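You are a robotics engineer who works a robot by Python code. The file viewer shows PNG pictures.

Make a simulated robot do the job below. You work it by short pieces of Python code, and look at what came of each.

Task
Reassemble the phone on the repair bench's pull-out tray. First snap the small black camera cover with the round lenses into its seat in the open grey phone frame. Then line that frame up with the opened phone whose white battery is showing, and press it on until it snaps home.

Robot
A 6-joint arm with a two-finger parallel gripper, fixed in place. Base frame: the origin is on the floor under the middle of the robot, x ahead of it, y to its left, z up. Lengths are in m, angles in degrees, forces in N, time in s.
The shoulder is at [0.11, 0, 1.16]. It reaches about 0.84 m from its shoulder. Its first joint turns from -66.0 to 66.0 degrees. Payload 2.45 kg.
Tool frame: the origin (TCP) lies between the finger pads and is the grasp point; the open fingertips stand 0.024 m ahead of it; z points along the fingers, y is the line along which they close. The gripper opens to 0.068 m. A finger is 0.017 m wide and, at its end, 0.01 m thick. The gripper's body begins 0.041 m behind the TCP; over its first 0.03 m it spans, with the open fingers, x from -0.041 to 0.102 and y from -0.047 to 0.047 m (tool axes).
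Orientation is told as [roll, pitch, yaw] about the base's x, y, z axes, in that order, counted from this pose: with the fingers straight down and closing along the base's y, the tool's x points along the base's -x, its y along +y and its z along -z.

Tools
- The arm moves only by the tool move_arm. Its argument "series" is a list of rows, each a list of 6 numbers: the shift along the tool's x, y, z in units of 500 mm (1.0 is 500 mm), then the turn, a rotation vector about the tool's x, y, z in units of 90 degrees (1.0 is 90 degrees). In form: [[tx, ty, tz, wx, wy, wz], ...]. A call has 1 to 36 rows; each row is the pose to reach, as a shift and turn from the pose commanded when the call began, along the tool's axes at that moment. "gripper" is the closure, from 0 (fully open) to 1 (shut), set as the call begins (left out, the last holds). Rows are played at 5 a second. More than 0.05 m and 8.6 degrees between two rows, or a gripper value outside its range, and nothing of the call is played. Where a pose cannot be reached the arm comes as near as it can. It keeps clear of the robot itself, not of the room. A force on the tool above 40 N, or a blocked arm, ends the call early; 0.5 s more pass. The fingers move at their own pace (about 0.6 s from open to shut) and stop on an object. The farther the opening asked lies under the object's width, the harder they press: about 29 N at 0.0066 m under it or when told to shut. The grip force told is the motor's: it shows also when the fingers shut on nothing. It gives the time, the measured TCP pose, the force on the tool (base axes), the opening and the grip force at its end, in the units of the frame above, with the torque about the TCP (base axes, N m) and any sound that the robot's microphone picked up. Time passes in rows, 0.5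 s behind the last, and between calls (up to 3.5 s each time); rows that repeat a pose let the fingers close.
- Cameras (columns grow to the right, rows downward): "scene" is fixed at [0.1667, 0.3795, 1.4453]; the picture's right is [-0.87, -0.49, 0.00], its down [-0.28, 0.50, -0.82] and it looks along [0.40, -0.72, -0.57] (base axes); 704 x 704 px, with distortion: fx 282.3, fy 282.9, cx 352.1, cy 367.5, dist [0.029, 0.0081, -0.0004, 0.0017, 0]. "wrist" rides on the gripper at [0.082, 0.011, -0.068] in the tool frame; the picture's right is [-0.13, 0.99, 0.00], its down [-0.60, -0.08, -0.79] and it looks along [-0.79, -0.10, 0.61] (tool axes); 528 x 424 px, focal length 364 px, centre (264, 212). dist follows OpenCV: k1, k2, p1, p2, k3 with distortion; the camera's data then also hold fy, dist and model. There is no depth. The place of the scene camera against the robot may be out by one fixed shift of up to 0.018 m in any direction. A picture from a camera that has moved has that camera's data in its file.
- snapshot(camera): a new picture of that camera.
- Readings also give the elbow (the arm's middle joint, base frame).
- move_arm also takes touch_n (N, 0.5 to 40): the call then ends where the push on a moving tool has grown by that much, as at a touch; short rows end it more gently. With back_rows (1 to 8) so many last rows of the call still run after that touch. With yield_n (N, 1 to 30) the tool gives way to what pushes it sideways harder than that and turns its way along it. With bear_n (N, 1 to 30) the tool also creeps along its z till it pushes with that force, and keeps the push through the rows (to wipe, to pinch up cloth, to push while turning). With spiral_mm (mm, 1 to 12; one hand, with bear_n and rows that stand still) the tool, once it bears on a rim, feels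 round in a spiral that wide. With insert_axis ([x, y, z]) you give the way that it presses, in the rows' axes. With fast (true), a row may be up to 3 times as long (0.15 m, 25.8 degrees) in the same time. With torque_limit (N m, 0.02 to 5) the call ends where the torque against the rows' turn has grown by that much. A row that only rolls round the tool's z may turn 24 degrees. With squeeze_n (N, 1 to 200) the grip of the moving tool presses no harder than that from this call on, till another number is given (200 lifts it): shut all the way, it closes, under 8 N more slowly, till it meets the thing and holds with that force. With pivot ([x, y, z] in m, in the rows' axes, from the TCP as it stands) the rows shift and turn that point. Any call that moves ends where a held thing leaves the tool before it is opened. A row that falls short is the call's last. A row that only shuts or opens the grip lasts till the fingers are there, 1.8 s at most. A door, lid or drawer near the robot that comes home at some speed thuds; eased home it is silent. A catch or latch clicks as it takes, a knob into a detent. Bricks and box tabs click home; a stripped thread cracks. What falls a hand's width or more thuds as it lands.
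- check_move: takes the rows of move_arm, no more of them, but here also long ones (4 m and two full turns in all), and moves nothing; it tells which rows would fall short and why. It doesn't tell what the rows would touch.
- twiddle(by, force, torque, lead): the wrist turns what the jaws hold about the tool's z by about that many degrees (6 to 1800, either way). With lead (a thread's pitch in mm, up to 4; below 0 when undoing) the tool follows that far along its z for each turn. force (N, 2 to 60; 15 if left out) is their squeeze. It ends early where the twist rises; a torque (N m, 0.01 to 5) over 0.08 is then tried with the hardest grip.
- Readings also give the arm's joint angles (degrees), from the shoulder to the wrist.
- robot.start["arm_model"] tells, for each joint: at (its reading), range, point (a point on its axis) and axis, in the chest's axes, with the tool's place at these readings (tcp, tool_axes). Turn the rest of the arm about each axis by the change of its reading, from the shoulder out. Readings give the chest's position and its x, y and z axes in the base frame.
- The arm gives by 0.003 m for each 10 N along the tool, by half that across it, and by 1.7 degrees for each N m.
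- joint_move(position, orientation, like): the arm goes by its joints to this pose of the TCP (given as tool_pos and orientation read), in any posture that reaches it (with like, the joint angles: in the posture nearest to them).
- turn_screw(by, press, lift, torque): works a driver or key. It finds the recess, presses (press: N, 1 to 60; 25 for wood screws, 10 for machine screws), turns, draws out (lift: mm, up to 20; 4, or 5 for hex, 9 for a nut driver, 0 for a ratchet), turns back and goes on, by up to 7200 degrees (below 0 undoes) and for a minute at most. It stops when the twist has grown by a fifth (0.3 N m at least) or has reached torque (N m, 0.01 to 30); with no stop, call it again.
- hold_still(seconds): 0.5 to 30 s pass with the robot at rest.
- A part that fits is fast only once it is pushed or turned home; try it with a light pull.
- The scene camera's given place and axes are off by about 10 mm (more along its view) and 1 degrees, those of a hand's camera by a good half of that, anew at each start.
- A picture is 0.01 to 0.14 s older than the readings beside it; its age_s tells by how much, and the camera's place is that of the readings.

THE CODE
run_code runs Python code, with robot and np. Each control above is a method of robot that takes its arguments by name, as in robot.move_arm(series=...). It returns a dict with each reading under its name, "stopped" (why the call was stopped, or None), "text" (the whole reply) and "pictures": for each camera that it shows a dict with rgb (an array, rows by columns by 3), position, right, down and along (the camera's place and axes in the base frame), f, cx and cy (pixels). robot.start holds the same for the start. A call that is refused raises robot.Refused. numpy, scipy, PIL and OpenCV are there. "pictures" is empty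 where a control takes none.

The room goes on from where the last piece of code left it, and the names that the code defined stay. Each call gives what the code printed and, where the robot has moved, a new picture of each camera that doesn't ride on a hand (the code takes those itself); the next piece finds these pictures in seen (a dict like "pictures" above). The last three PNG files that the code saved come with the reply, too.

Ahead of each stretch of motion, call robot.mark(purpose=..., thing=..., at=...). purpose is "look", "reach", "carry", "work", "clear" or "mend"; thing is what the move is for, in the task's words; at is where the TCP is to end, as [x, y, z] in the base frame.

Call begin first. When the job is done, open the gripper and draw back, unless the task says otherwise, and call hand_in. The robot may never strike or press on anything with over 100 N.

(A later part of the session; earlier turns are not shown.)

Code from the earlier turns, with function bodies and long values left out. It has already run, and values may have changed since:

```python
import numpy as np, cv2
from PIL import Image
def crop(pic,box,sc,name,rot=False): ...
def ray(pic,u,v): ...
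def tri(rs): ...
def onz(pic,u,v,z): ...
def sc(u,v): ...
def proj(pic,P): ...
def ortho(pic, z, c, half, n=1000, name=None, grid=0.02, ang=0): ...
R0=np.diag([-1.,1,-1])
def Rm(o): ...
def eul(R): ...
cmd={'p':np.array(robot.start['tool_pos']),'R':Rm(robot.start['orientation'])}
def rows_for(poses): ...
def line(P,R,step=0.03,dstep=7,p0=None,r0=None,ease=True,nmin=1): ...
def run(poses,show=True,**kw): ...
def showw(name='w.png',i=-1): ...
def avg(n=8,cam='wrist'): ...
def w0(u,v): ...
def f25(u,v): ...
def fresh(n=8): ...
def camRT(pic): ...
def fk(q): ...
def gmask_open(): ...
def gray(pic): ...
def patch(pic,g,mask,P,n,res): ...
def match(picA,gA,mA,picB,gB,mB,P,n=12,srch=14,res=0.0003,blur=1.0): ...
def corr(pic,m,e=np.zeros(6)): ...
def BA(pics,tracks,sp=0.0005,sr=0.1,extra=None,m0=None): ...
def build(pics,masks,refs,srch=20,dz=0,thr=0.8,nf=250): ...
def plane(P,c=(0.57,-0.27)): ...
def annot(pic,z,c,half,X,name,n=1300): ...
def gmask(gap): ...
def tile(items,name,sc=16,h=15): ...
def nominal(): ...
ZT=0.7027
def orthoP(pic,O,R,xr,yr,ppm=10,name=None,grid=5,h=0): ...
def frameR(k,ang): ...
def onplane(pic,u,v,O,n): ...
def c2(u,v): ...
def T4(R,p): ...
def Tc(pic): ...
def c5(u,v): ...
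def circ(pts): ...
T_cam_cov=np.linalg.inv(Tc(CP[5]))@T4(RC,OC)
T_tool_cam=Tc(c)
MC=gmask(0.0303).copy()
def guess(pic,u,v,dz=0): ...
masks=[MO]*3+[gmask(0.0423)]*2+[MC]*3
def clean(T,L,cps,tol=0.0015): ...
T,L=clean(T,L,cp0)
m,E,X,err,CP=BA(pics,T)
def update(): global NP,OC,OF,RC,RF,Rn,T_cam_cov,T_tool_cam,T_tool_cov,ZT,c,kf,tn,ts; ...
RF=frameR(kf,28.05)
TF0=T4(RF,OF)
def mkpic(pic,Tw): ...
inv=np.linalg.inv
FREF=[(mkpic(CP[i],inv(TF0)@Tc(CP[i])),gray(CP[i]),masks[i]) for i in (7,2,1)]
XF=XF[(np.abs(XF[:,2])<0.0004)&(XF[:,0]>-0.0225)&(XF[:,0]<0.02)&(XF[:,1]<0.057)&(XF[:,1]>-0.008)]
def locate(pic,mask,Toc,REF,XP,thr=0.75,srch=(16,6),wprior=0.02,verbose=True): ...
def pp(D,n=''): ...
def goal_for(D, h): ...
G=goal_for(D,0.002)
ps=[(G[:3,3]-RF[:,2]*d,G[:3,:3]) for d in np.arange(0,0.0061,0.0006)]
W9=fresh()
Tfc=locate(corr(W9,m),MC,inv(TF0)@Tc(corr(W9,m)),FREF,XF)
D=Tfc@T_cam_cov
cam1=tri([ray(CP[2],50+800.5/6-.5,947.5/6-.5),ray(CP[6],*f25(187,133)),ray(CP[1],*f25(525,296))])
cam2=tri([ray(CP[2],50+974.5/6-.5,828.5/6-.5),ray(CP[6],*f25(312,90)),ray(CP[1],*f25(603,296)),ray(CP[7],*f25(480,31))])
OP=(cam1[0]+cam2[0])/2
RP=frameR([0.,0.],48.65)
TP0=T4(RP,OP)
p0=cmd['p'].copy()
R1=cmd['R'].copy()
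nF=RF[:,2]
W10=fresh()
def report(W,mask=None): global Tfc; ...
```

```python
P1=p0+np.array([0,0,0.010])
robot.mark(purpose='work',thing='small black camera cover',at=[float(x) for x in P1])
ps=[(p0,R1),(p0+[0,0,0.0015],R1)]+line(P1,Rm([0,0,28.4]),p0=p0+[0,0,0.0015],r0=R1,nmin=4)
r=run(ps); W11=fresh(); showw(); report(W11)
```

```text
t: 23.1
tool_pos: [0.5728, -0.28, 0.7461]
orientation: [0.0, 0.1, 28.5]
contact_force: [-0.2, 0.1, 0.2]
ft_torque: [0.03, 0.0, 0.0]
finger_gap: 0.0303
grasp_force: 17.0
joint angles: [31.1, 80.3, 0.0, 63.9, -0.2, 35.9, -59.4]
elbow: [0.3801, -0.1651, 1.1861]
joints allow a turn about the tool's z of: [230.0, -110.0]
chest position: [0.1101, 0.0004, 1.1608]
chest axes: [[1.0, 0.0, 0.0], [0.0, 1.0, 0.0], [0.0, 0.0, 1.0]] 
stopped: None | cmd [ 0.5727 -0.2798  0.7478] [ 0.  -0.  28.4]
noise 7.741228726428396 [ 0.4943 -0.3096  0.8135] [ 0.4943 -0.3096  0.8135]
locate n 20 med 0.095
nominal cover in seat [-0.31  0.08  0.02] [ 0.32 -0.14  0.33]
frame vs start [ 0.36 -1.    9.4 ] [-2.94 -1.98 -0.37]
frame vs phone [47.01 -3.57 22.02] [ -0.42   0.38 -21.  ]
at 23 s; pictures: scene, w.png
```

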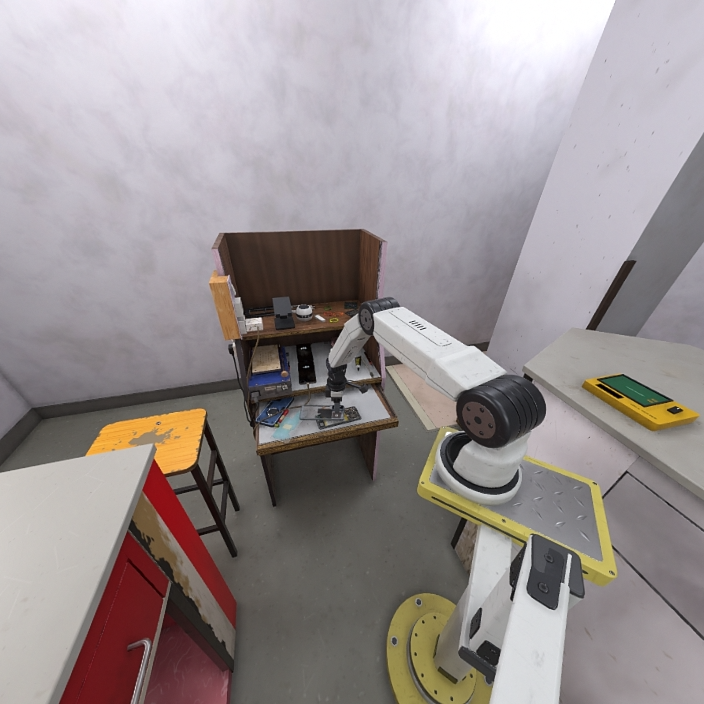

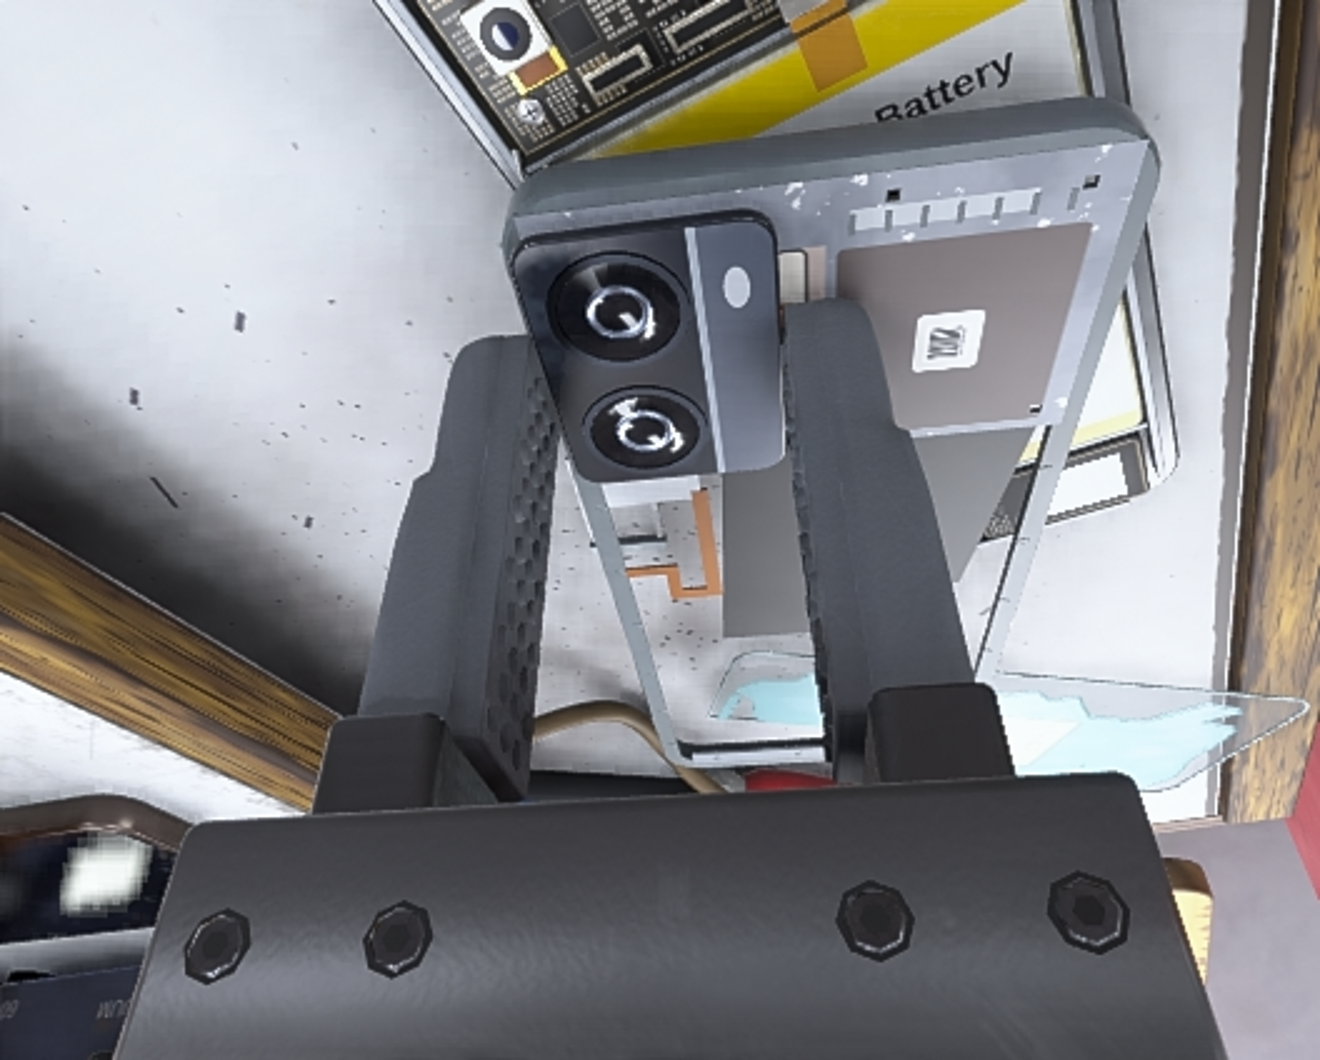

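```python
T_cam_fr=inv(Tfc)
# mask of the held frame in the picture
def held_mask():
    mk=MC.copy(); q=mkpic(W11,Tfc)
    P=np.array([[x,y,z] for x in(-0.027,0.138) for y in(-0.0135,0.0625) for z in(0,-0.0065)])
    cv2.fillConvexPoly(mk,cv2.convexHull(np.round(proj(q,P)).astype(np.int32)),0); return mk
MH=held_mask()
WREF=[(CP[i],gray(CP[i]),masks[i]) for i in (7,6,4,3,2,1)]
XT=X[(L=='t')&(err<.5)&(np.abs(X[:,2]-ZT)<0.0006)]
qP=(X-OP)@RP; XPh=X[(L=='p')&(err<.5)&(qP[:,0]<0.02)&(qP[:,0]>-0.021)&(qP[:,1]>-0.007)&(qP[:,1]<0.055)]
print(len(XT),len(XPh))
q=corr(W11,m); Twc=locate(q,MH,Tc(q),WREF,np.r_[XT,XPh]); pp(inv(TP0)@Twc@T_cam_fr,'frame vs phone (seen)')
T_tool_fr=T_tool_cam@T_cam_fr; pp(T4(R0,[0,0,0])@T_tool_fr,'frame in tool')
D=inv(TP0)@Twc@T_cam_fr
def goal_f(D,h):
    M=T_tool_fr@inv(D)@T4(np.eye(3),[0,0,h])@inv(T_tool_fr); return T4(cmd['R'],cmd['p'])@M
G=goal_f(D,0.022);print(G[:3,3],eul(G[:3,:3]))
robot.mark(purpose='carry',thing='open grey phone frame',at=[float(G[0,3]),float(G[1,3]),float(G[2,3]-0.014)])
r=run(line(G[:3,3],Rm([0,0,eul(G[:3,:3])[2]]),step=0.012,dstep=4)); W12=fresh(); showw(); report(W12)
q=corr(W12,m); Twc=locate(q,MH,Tc(q),WREF,np.r_[XT,XPh]); pp(inv(TP0)@Twc@T_cam_fr,'frame vs phone (seen)')
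```

```text
75 89
locate n 35 med 0.114
frame vs phone (seen) [47.59 -4.75 22.19] [ -0.39   0.12 -20.71]
frame in tool [ -1.32  -3.78 -21.11] [-0.37  0.22 -0.74]
[ 0.5363 -0.3128  0.7478] [ 0.4653 -0.075  49.1077]
t: 24.9
tool_pos: [0.5356, -0.3136, 0.7473]
orientation: [0.0, 0.1, 48.9]
contact_force: [-0.1, -1.0, -0.1]
ft_torque: [-0.02, 0.01, 0.0]
finger_gap: 0.0303
grasp_force: 16.9
joint angles: [36.3, 78.4, 0.0, 68.5, -0.1, 33.1, -85.2]
elbow: [0.3653, -0.1858, 1.1978]
joints allow a turn about the tool's z of: [250.0, -80.0]
chest position: [0.1101, 0.0004, 1.1608]
chest axes: [[1.0, 0.0, 0.0], [0.0, 1.0, 0.0], [0.0, 0.0, 1.0]] 
stopped: None | cmd [ 0.5363 -0.3128  0.7478] [ 0.      0.     49.1077]
noise 2.8989093377331843 [ 0.4722 -0.3667  0.8132] [ 0.4722 -0.3667  0.8132]
locate n 20 med 0.085
nominal cover in seat [-0.15  0.13 -0.15] [ 0.39 -0.23  0.38]
frame vs start [-46.43 -11.19   7.85] [-3.33 -1.53 20.31]
frame vs phone [-0.38  3.44 21.89] [-0.42  0.37 -0.31]
locate n 32 med 0.065
frame vs phone (seen) [-0.77  1.99 22.91] [-0.42  0.2  -0.23]
at 25 s; pictures: scene, w.png
```

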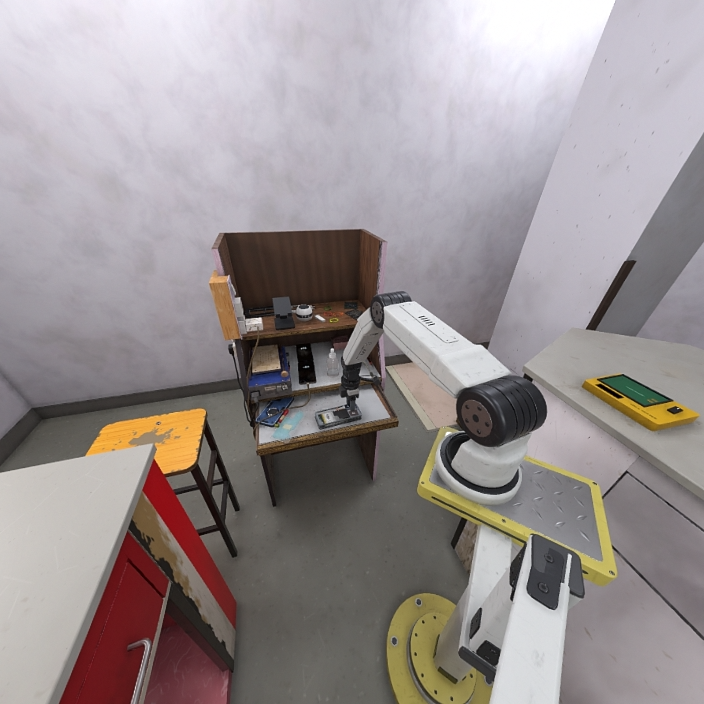

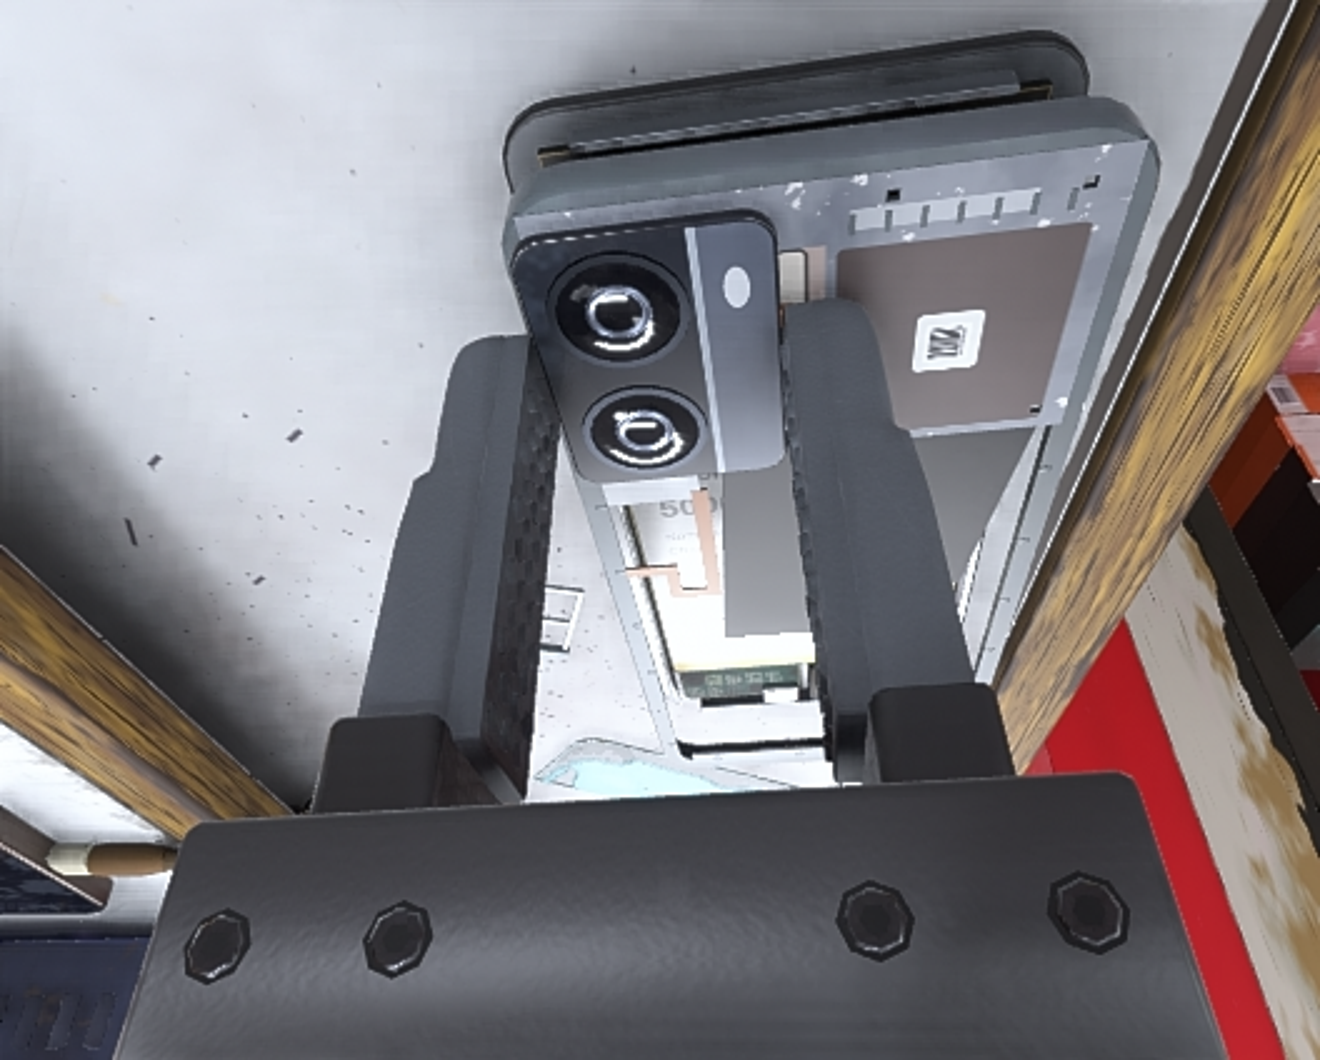

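```python
Twc12=Twc.copy(); Tfc12=Tfc.copy()
qw=mkpic(q,Twc); qf=mkpic(q,inv(T_cam_fr)); I3=np.eye(3); Z3=np.zeros(3)
a=[orthoP(qw,OP,RP,(-35,-5),(-20,70),12,h=hh) for hh in (0.0,0.002)]+[orthoP(qf,Z3,I3,(-35,-5),(-20,70),12,h=hh) for hh in (0,-0.0055)]
Image.fromarray(np.hstack(a)).save('a.png')
a=[orthoP(qw,OP,RP,(90,145),(-20,40),12,h=0.0045),orthoP(CP[1],OP,RP,(90,145),(-20,40),12,h=0.0045)]
Image.fromarray(np.hstack(a)).save('b.png')
crop(W12,(190,0,480,130),5,'w.png')
```

```text
at 25 s; pictures: a.png, b.png, w.png
```

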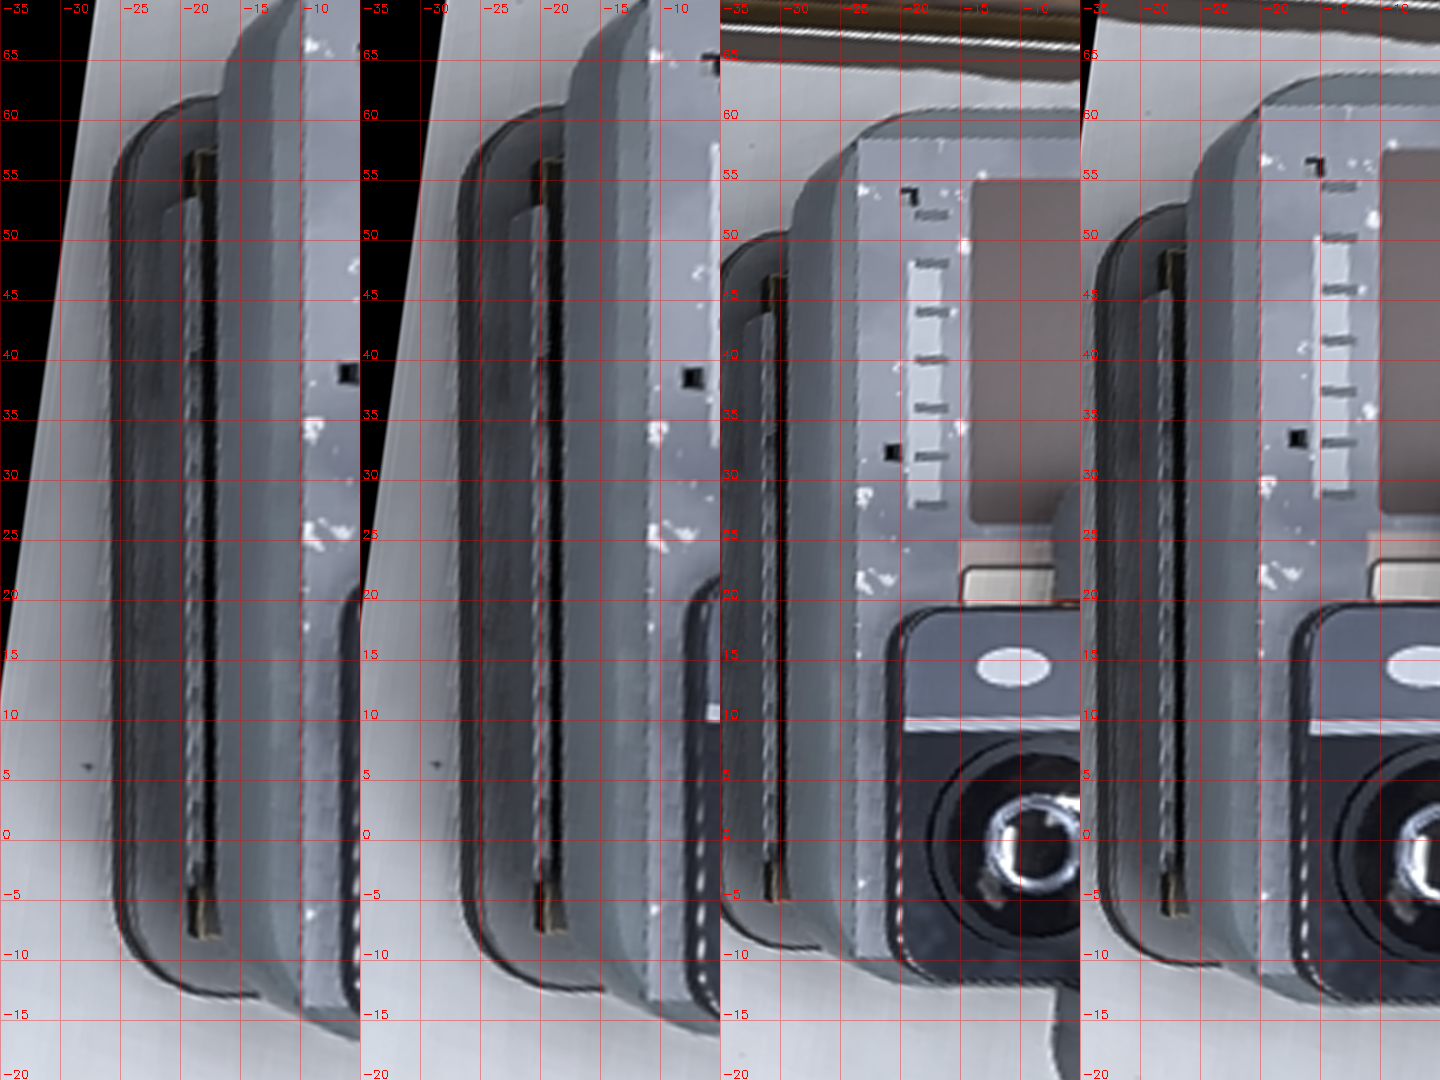

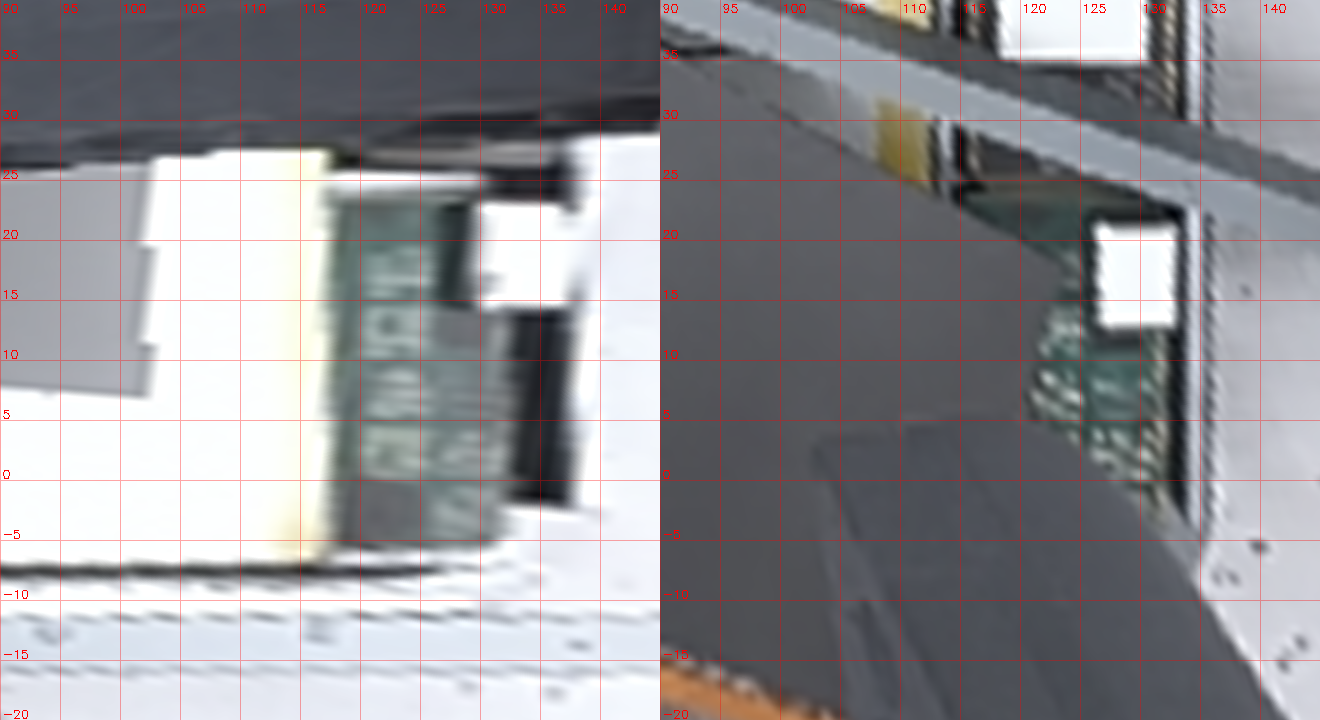

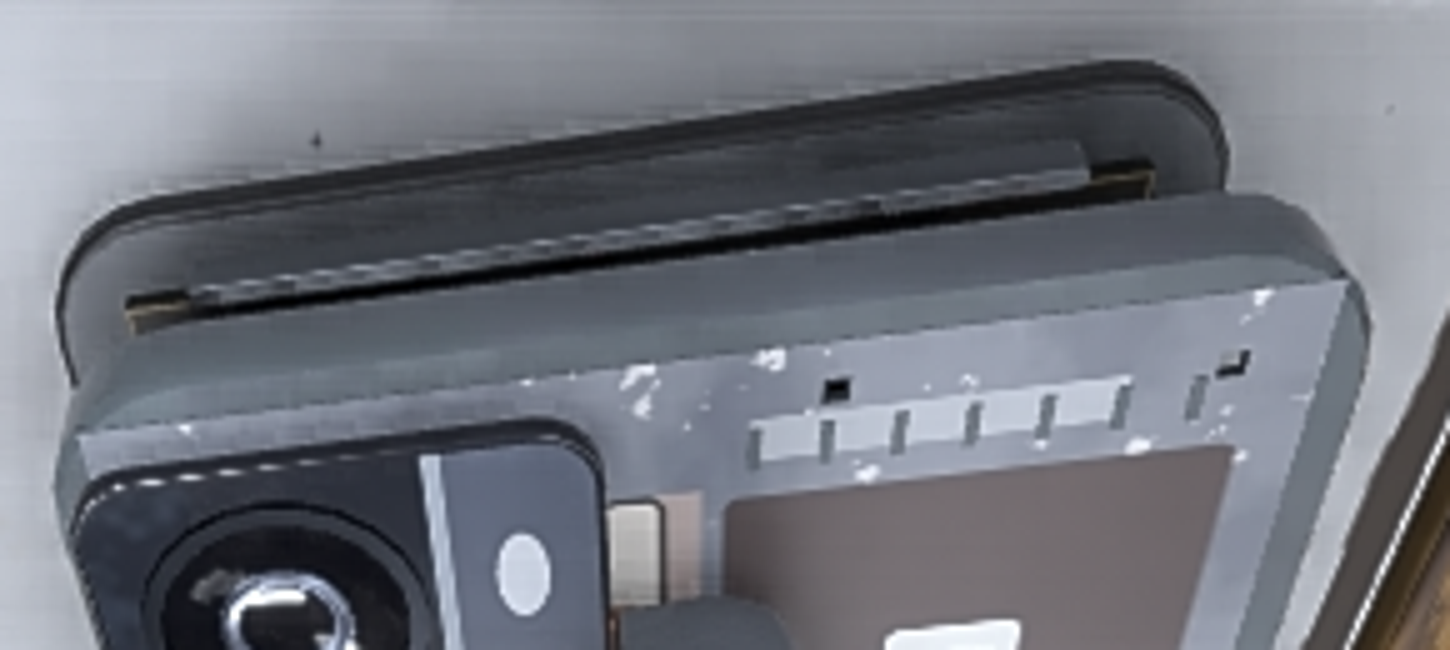

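```python
a=[orthoP(qf,Z3,I3,(-35,145),(-20,70),8),orthoP(FREF[0][0],Z3,I3,(-35,145),(-20,70),8)]
Image.fromarray(np.vstack(a)).save('a.png')
a=[orthoP(qw,OP,RP,(-35,145),(-20,70),8,h=0.005),orthoP(CP[7],OP,RP,(-35,145),(-20,70),8,h=0.005)]
Image.fromarray(np.vstack(a)).save('b.png')
a=[orthoP(FREF[2][0],Z3,I3,(-35,145),(-20,70),8),orthoP(CP[1],OP,RP,(-35,145),(-20,70),8,h=0.005)]
Image.fromarray(np.vstack(a)).save('w.png')
```

```text
at 25 s; pictures: a.png, b.png, w.png
```

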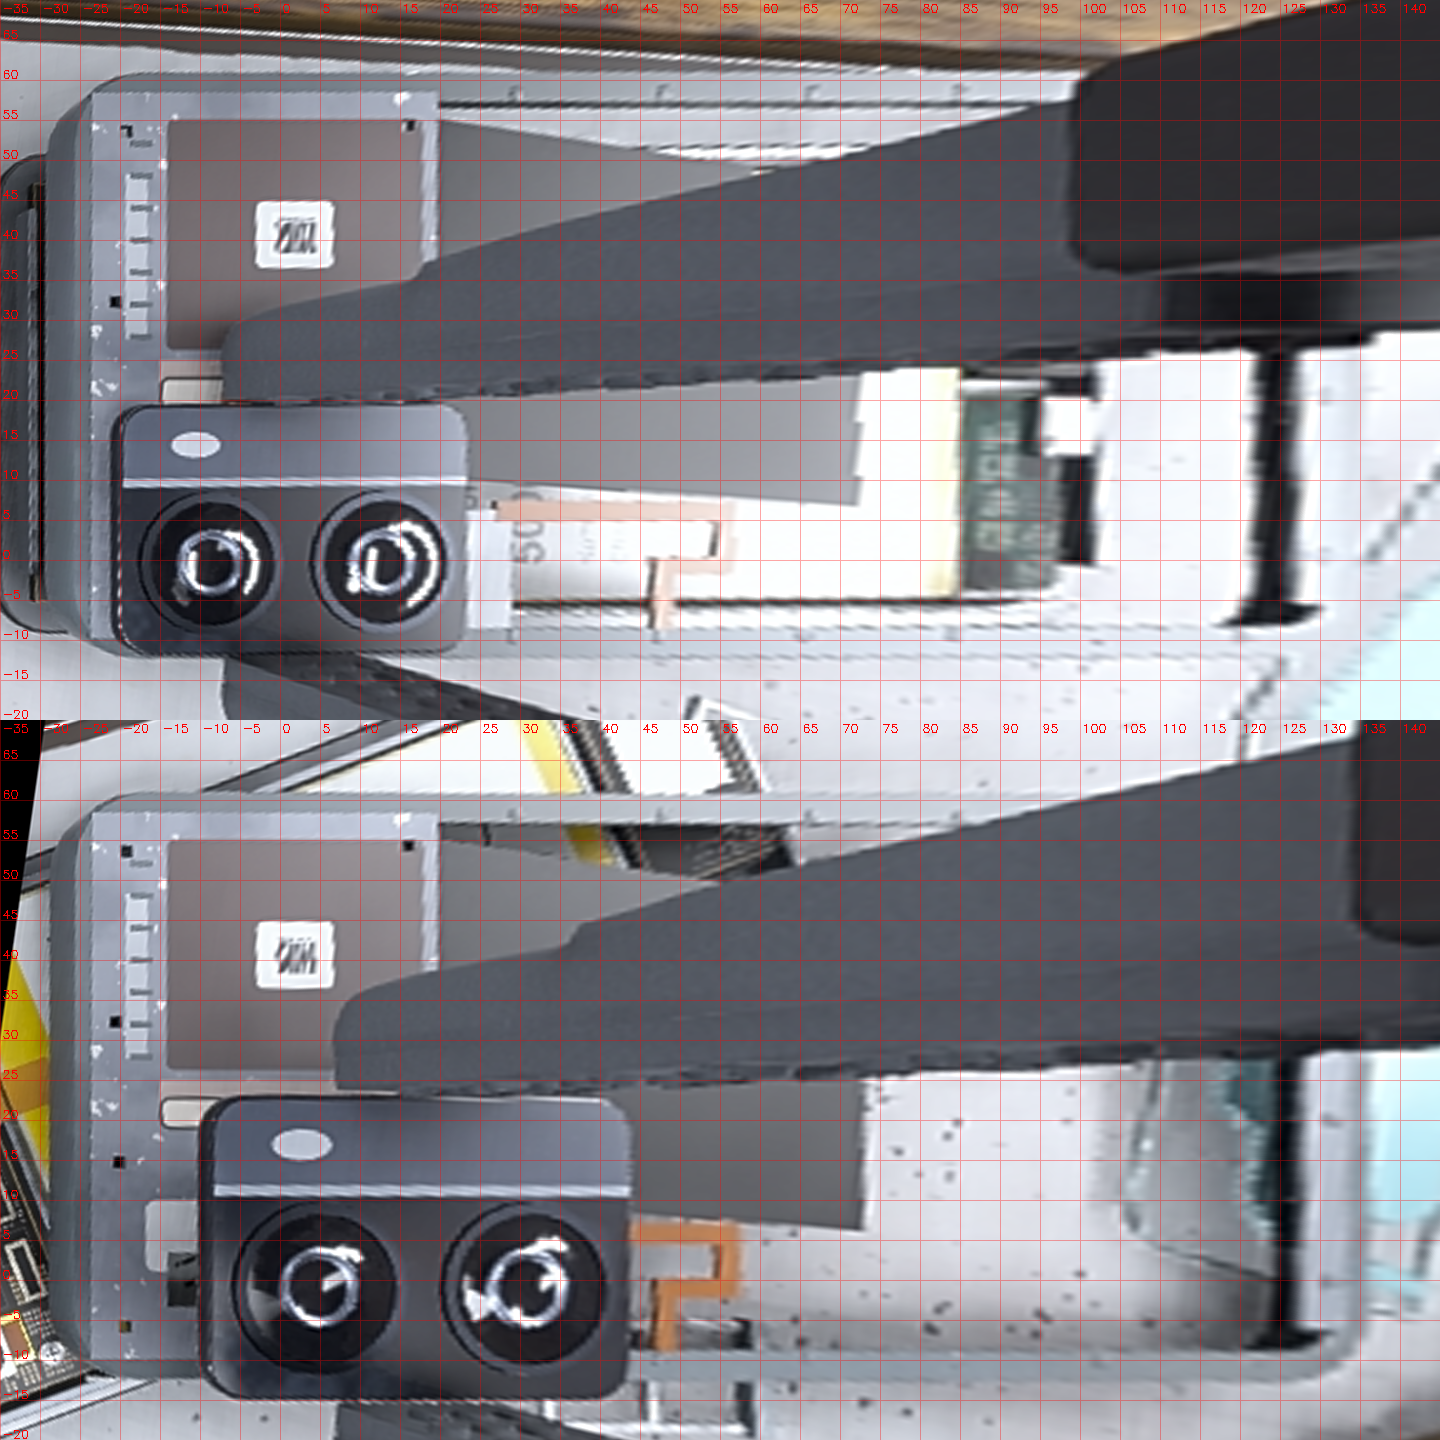

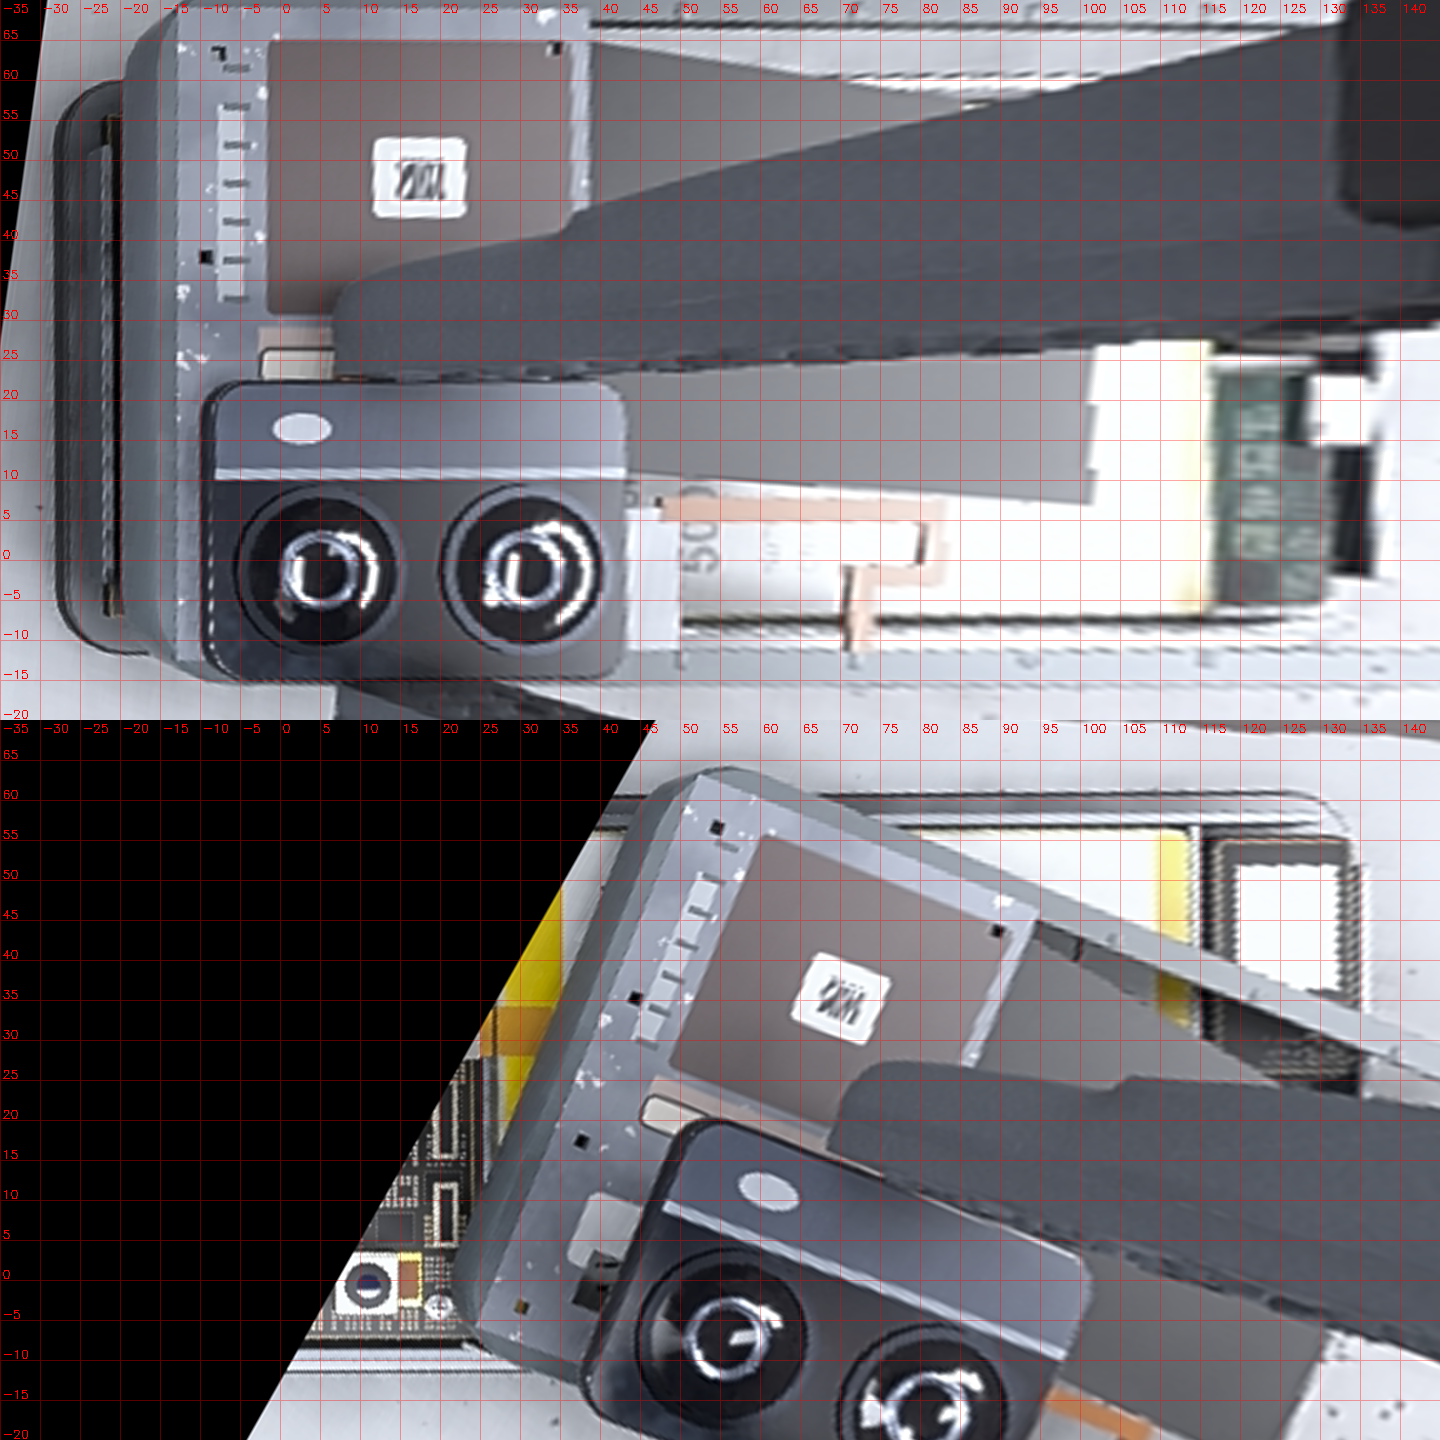

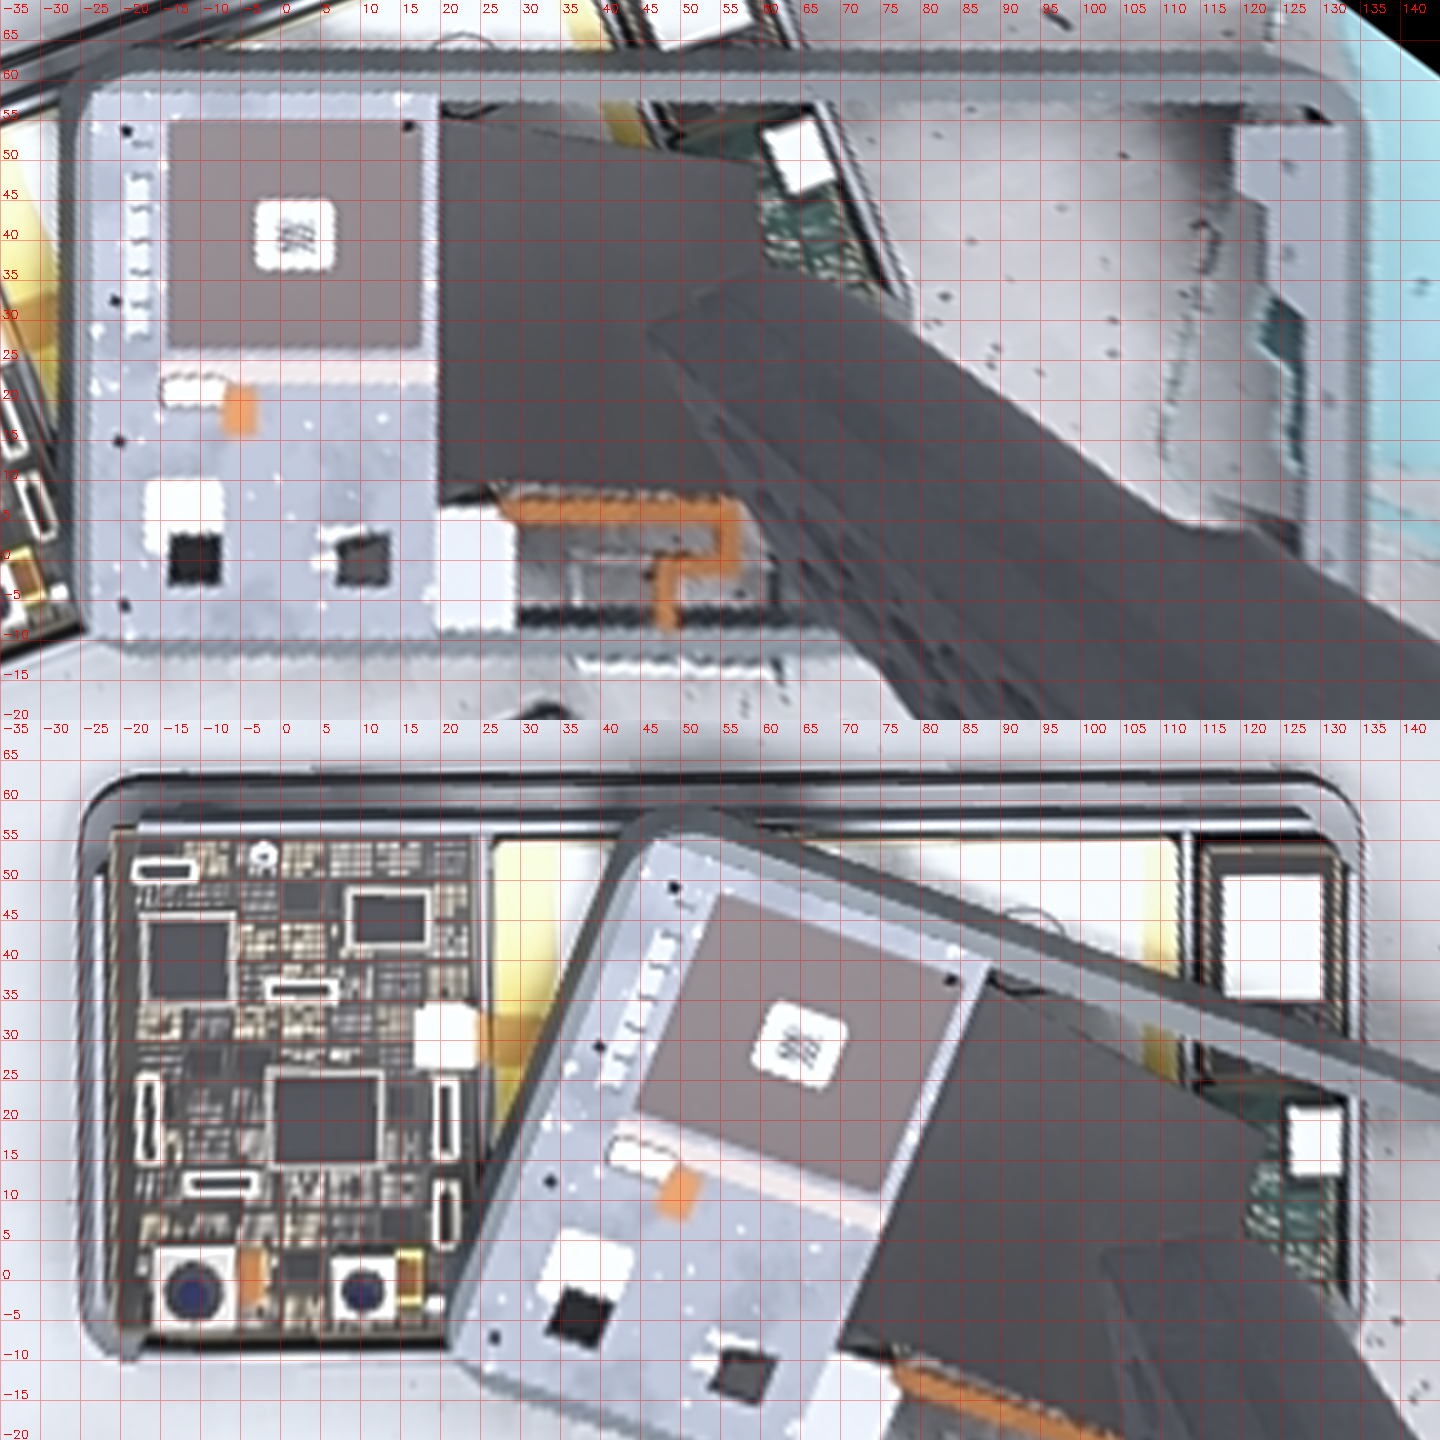

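```python
RP=frameR([0.,0.],48.75); TP0=T4(RP,OP)
WREF=[(qw,gray(qw),MH)]+WREF
D=inv(TP0)@Twc@T_cam_fr; pp(D)
G=goal_f(D,0.0145); e=eul(G[:3,:3]); print(G[:3,3],e)
r=run(line(G[:3,3],Rm([e[0]*0.4,e[1]*0.4,e[2]]),nmin=4)); W13=fresh(); showw(); report(W13)
q=corr(W13,m); Twc=locate(q,MH,Tc(q),WREF,XT); pp(inv(TP0)@Twc@T_cam_fr,'frame vs phone (seen)')
qw=mkpic(q,Twc); qf=mkpic(q,inv(T_cam_fr))
a=[orthoP(qw,OP,RP,(-35,-5),(-20,70),12,h=hh) for hh in (0.0,0.002)]
Image.fromarray(np.hstack(a)).save('a.png'); orthoP(qw,OP,RP,(-35,145),(-20,70),8,'b.png',h=0.005);
```

```text
[-0.76  1.99 22.91] [-0.42  0.2  -0.33]
[ 0.5383 -0.3137  0.7394] [ 0.4194 -0.2092 49.437 ]
t: 26.1
tool_pos: [0.5379, -0.3132, 0.7385]
orientation: [0.1, 0.0, 49.4]
contact_force: [-0.3, -1.0, -0.2]
ft_torque: [0.01, -0.01, 0.0]
finger_gap: 0.0303
grasp_force: 17.0
joint angles: [36.2, 80.2, 0.0, 66.3, -0.2, 33.6, -85.5]
elbow: [0.3643, -0.1871, 1.1856]
joints allow a turn about the tool's z of: [250.0, -80.0]
chest position: [0.1101, 0.0004, 1.1608]
chest axes: [[1.0, 0.0, 0.0], [0.0, 1.0, 0.0], [0.0, 0.0, 1.0]] 
stopped: None | cmd [ 0.5383 -0.3137  0.7394] [ 0.1678 -0.0837 49.437 ]
noise 5.333526065557231 [ 0.4765 -0.3684  0.8062] [ 0.4765 -0.3684  0.8062]
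locate n 20 med 0.078
nominal cover in seat [-0.21  0.11 -0.19] [ 0.49 -0.28  0.31]
frame vs start [-43.21 -14.41   1.15] [-3.41 -1.5  20.74]
frame vs phone [ 1.34 -0.34 14.94] [-0.49  0.4   0.02]
locate n 30 med 0.058
frame vs phone (seen) [ 1.   -0.84 14.78] [-0.6   0.25  0.11]
at 26 s; pictures: scene, w.png, a.png, b.png
```

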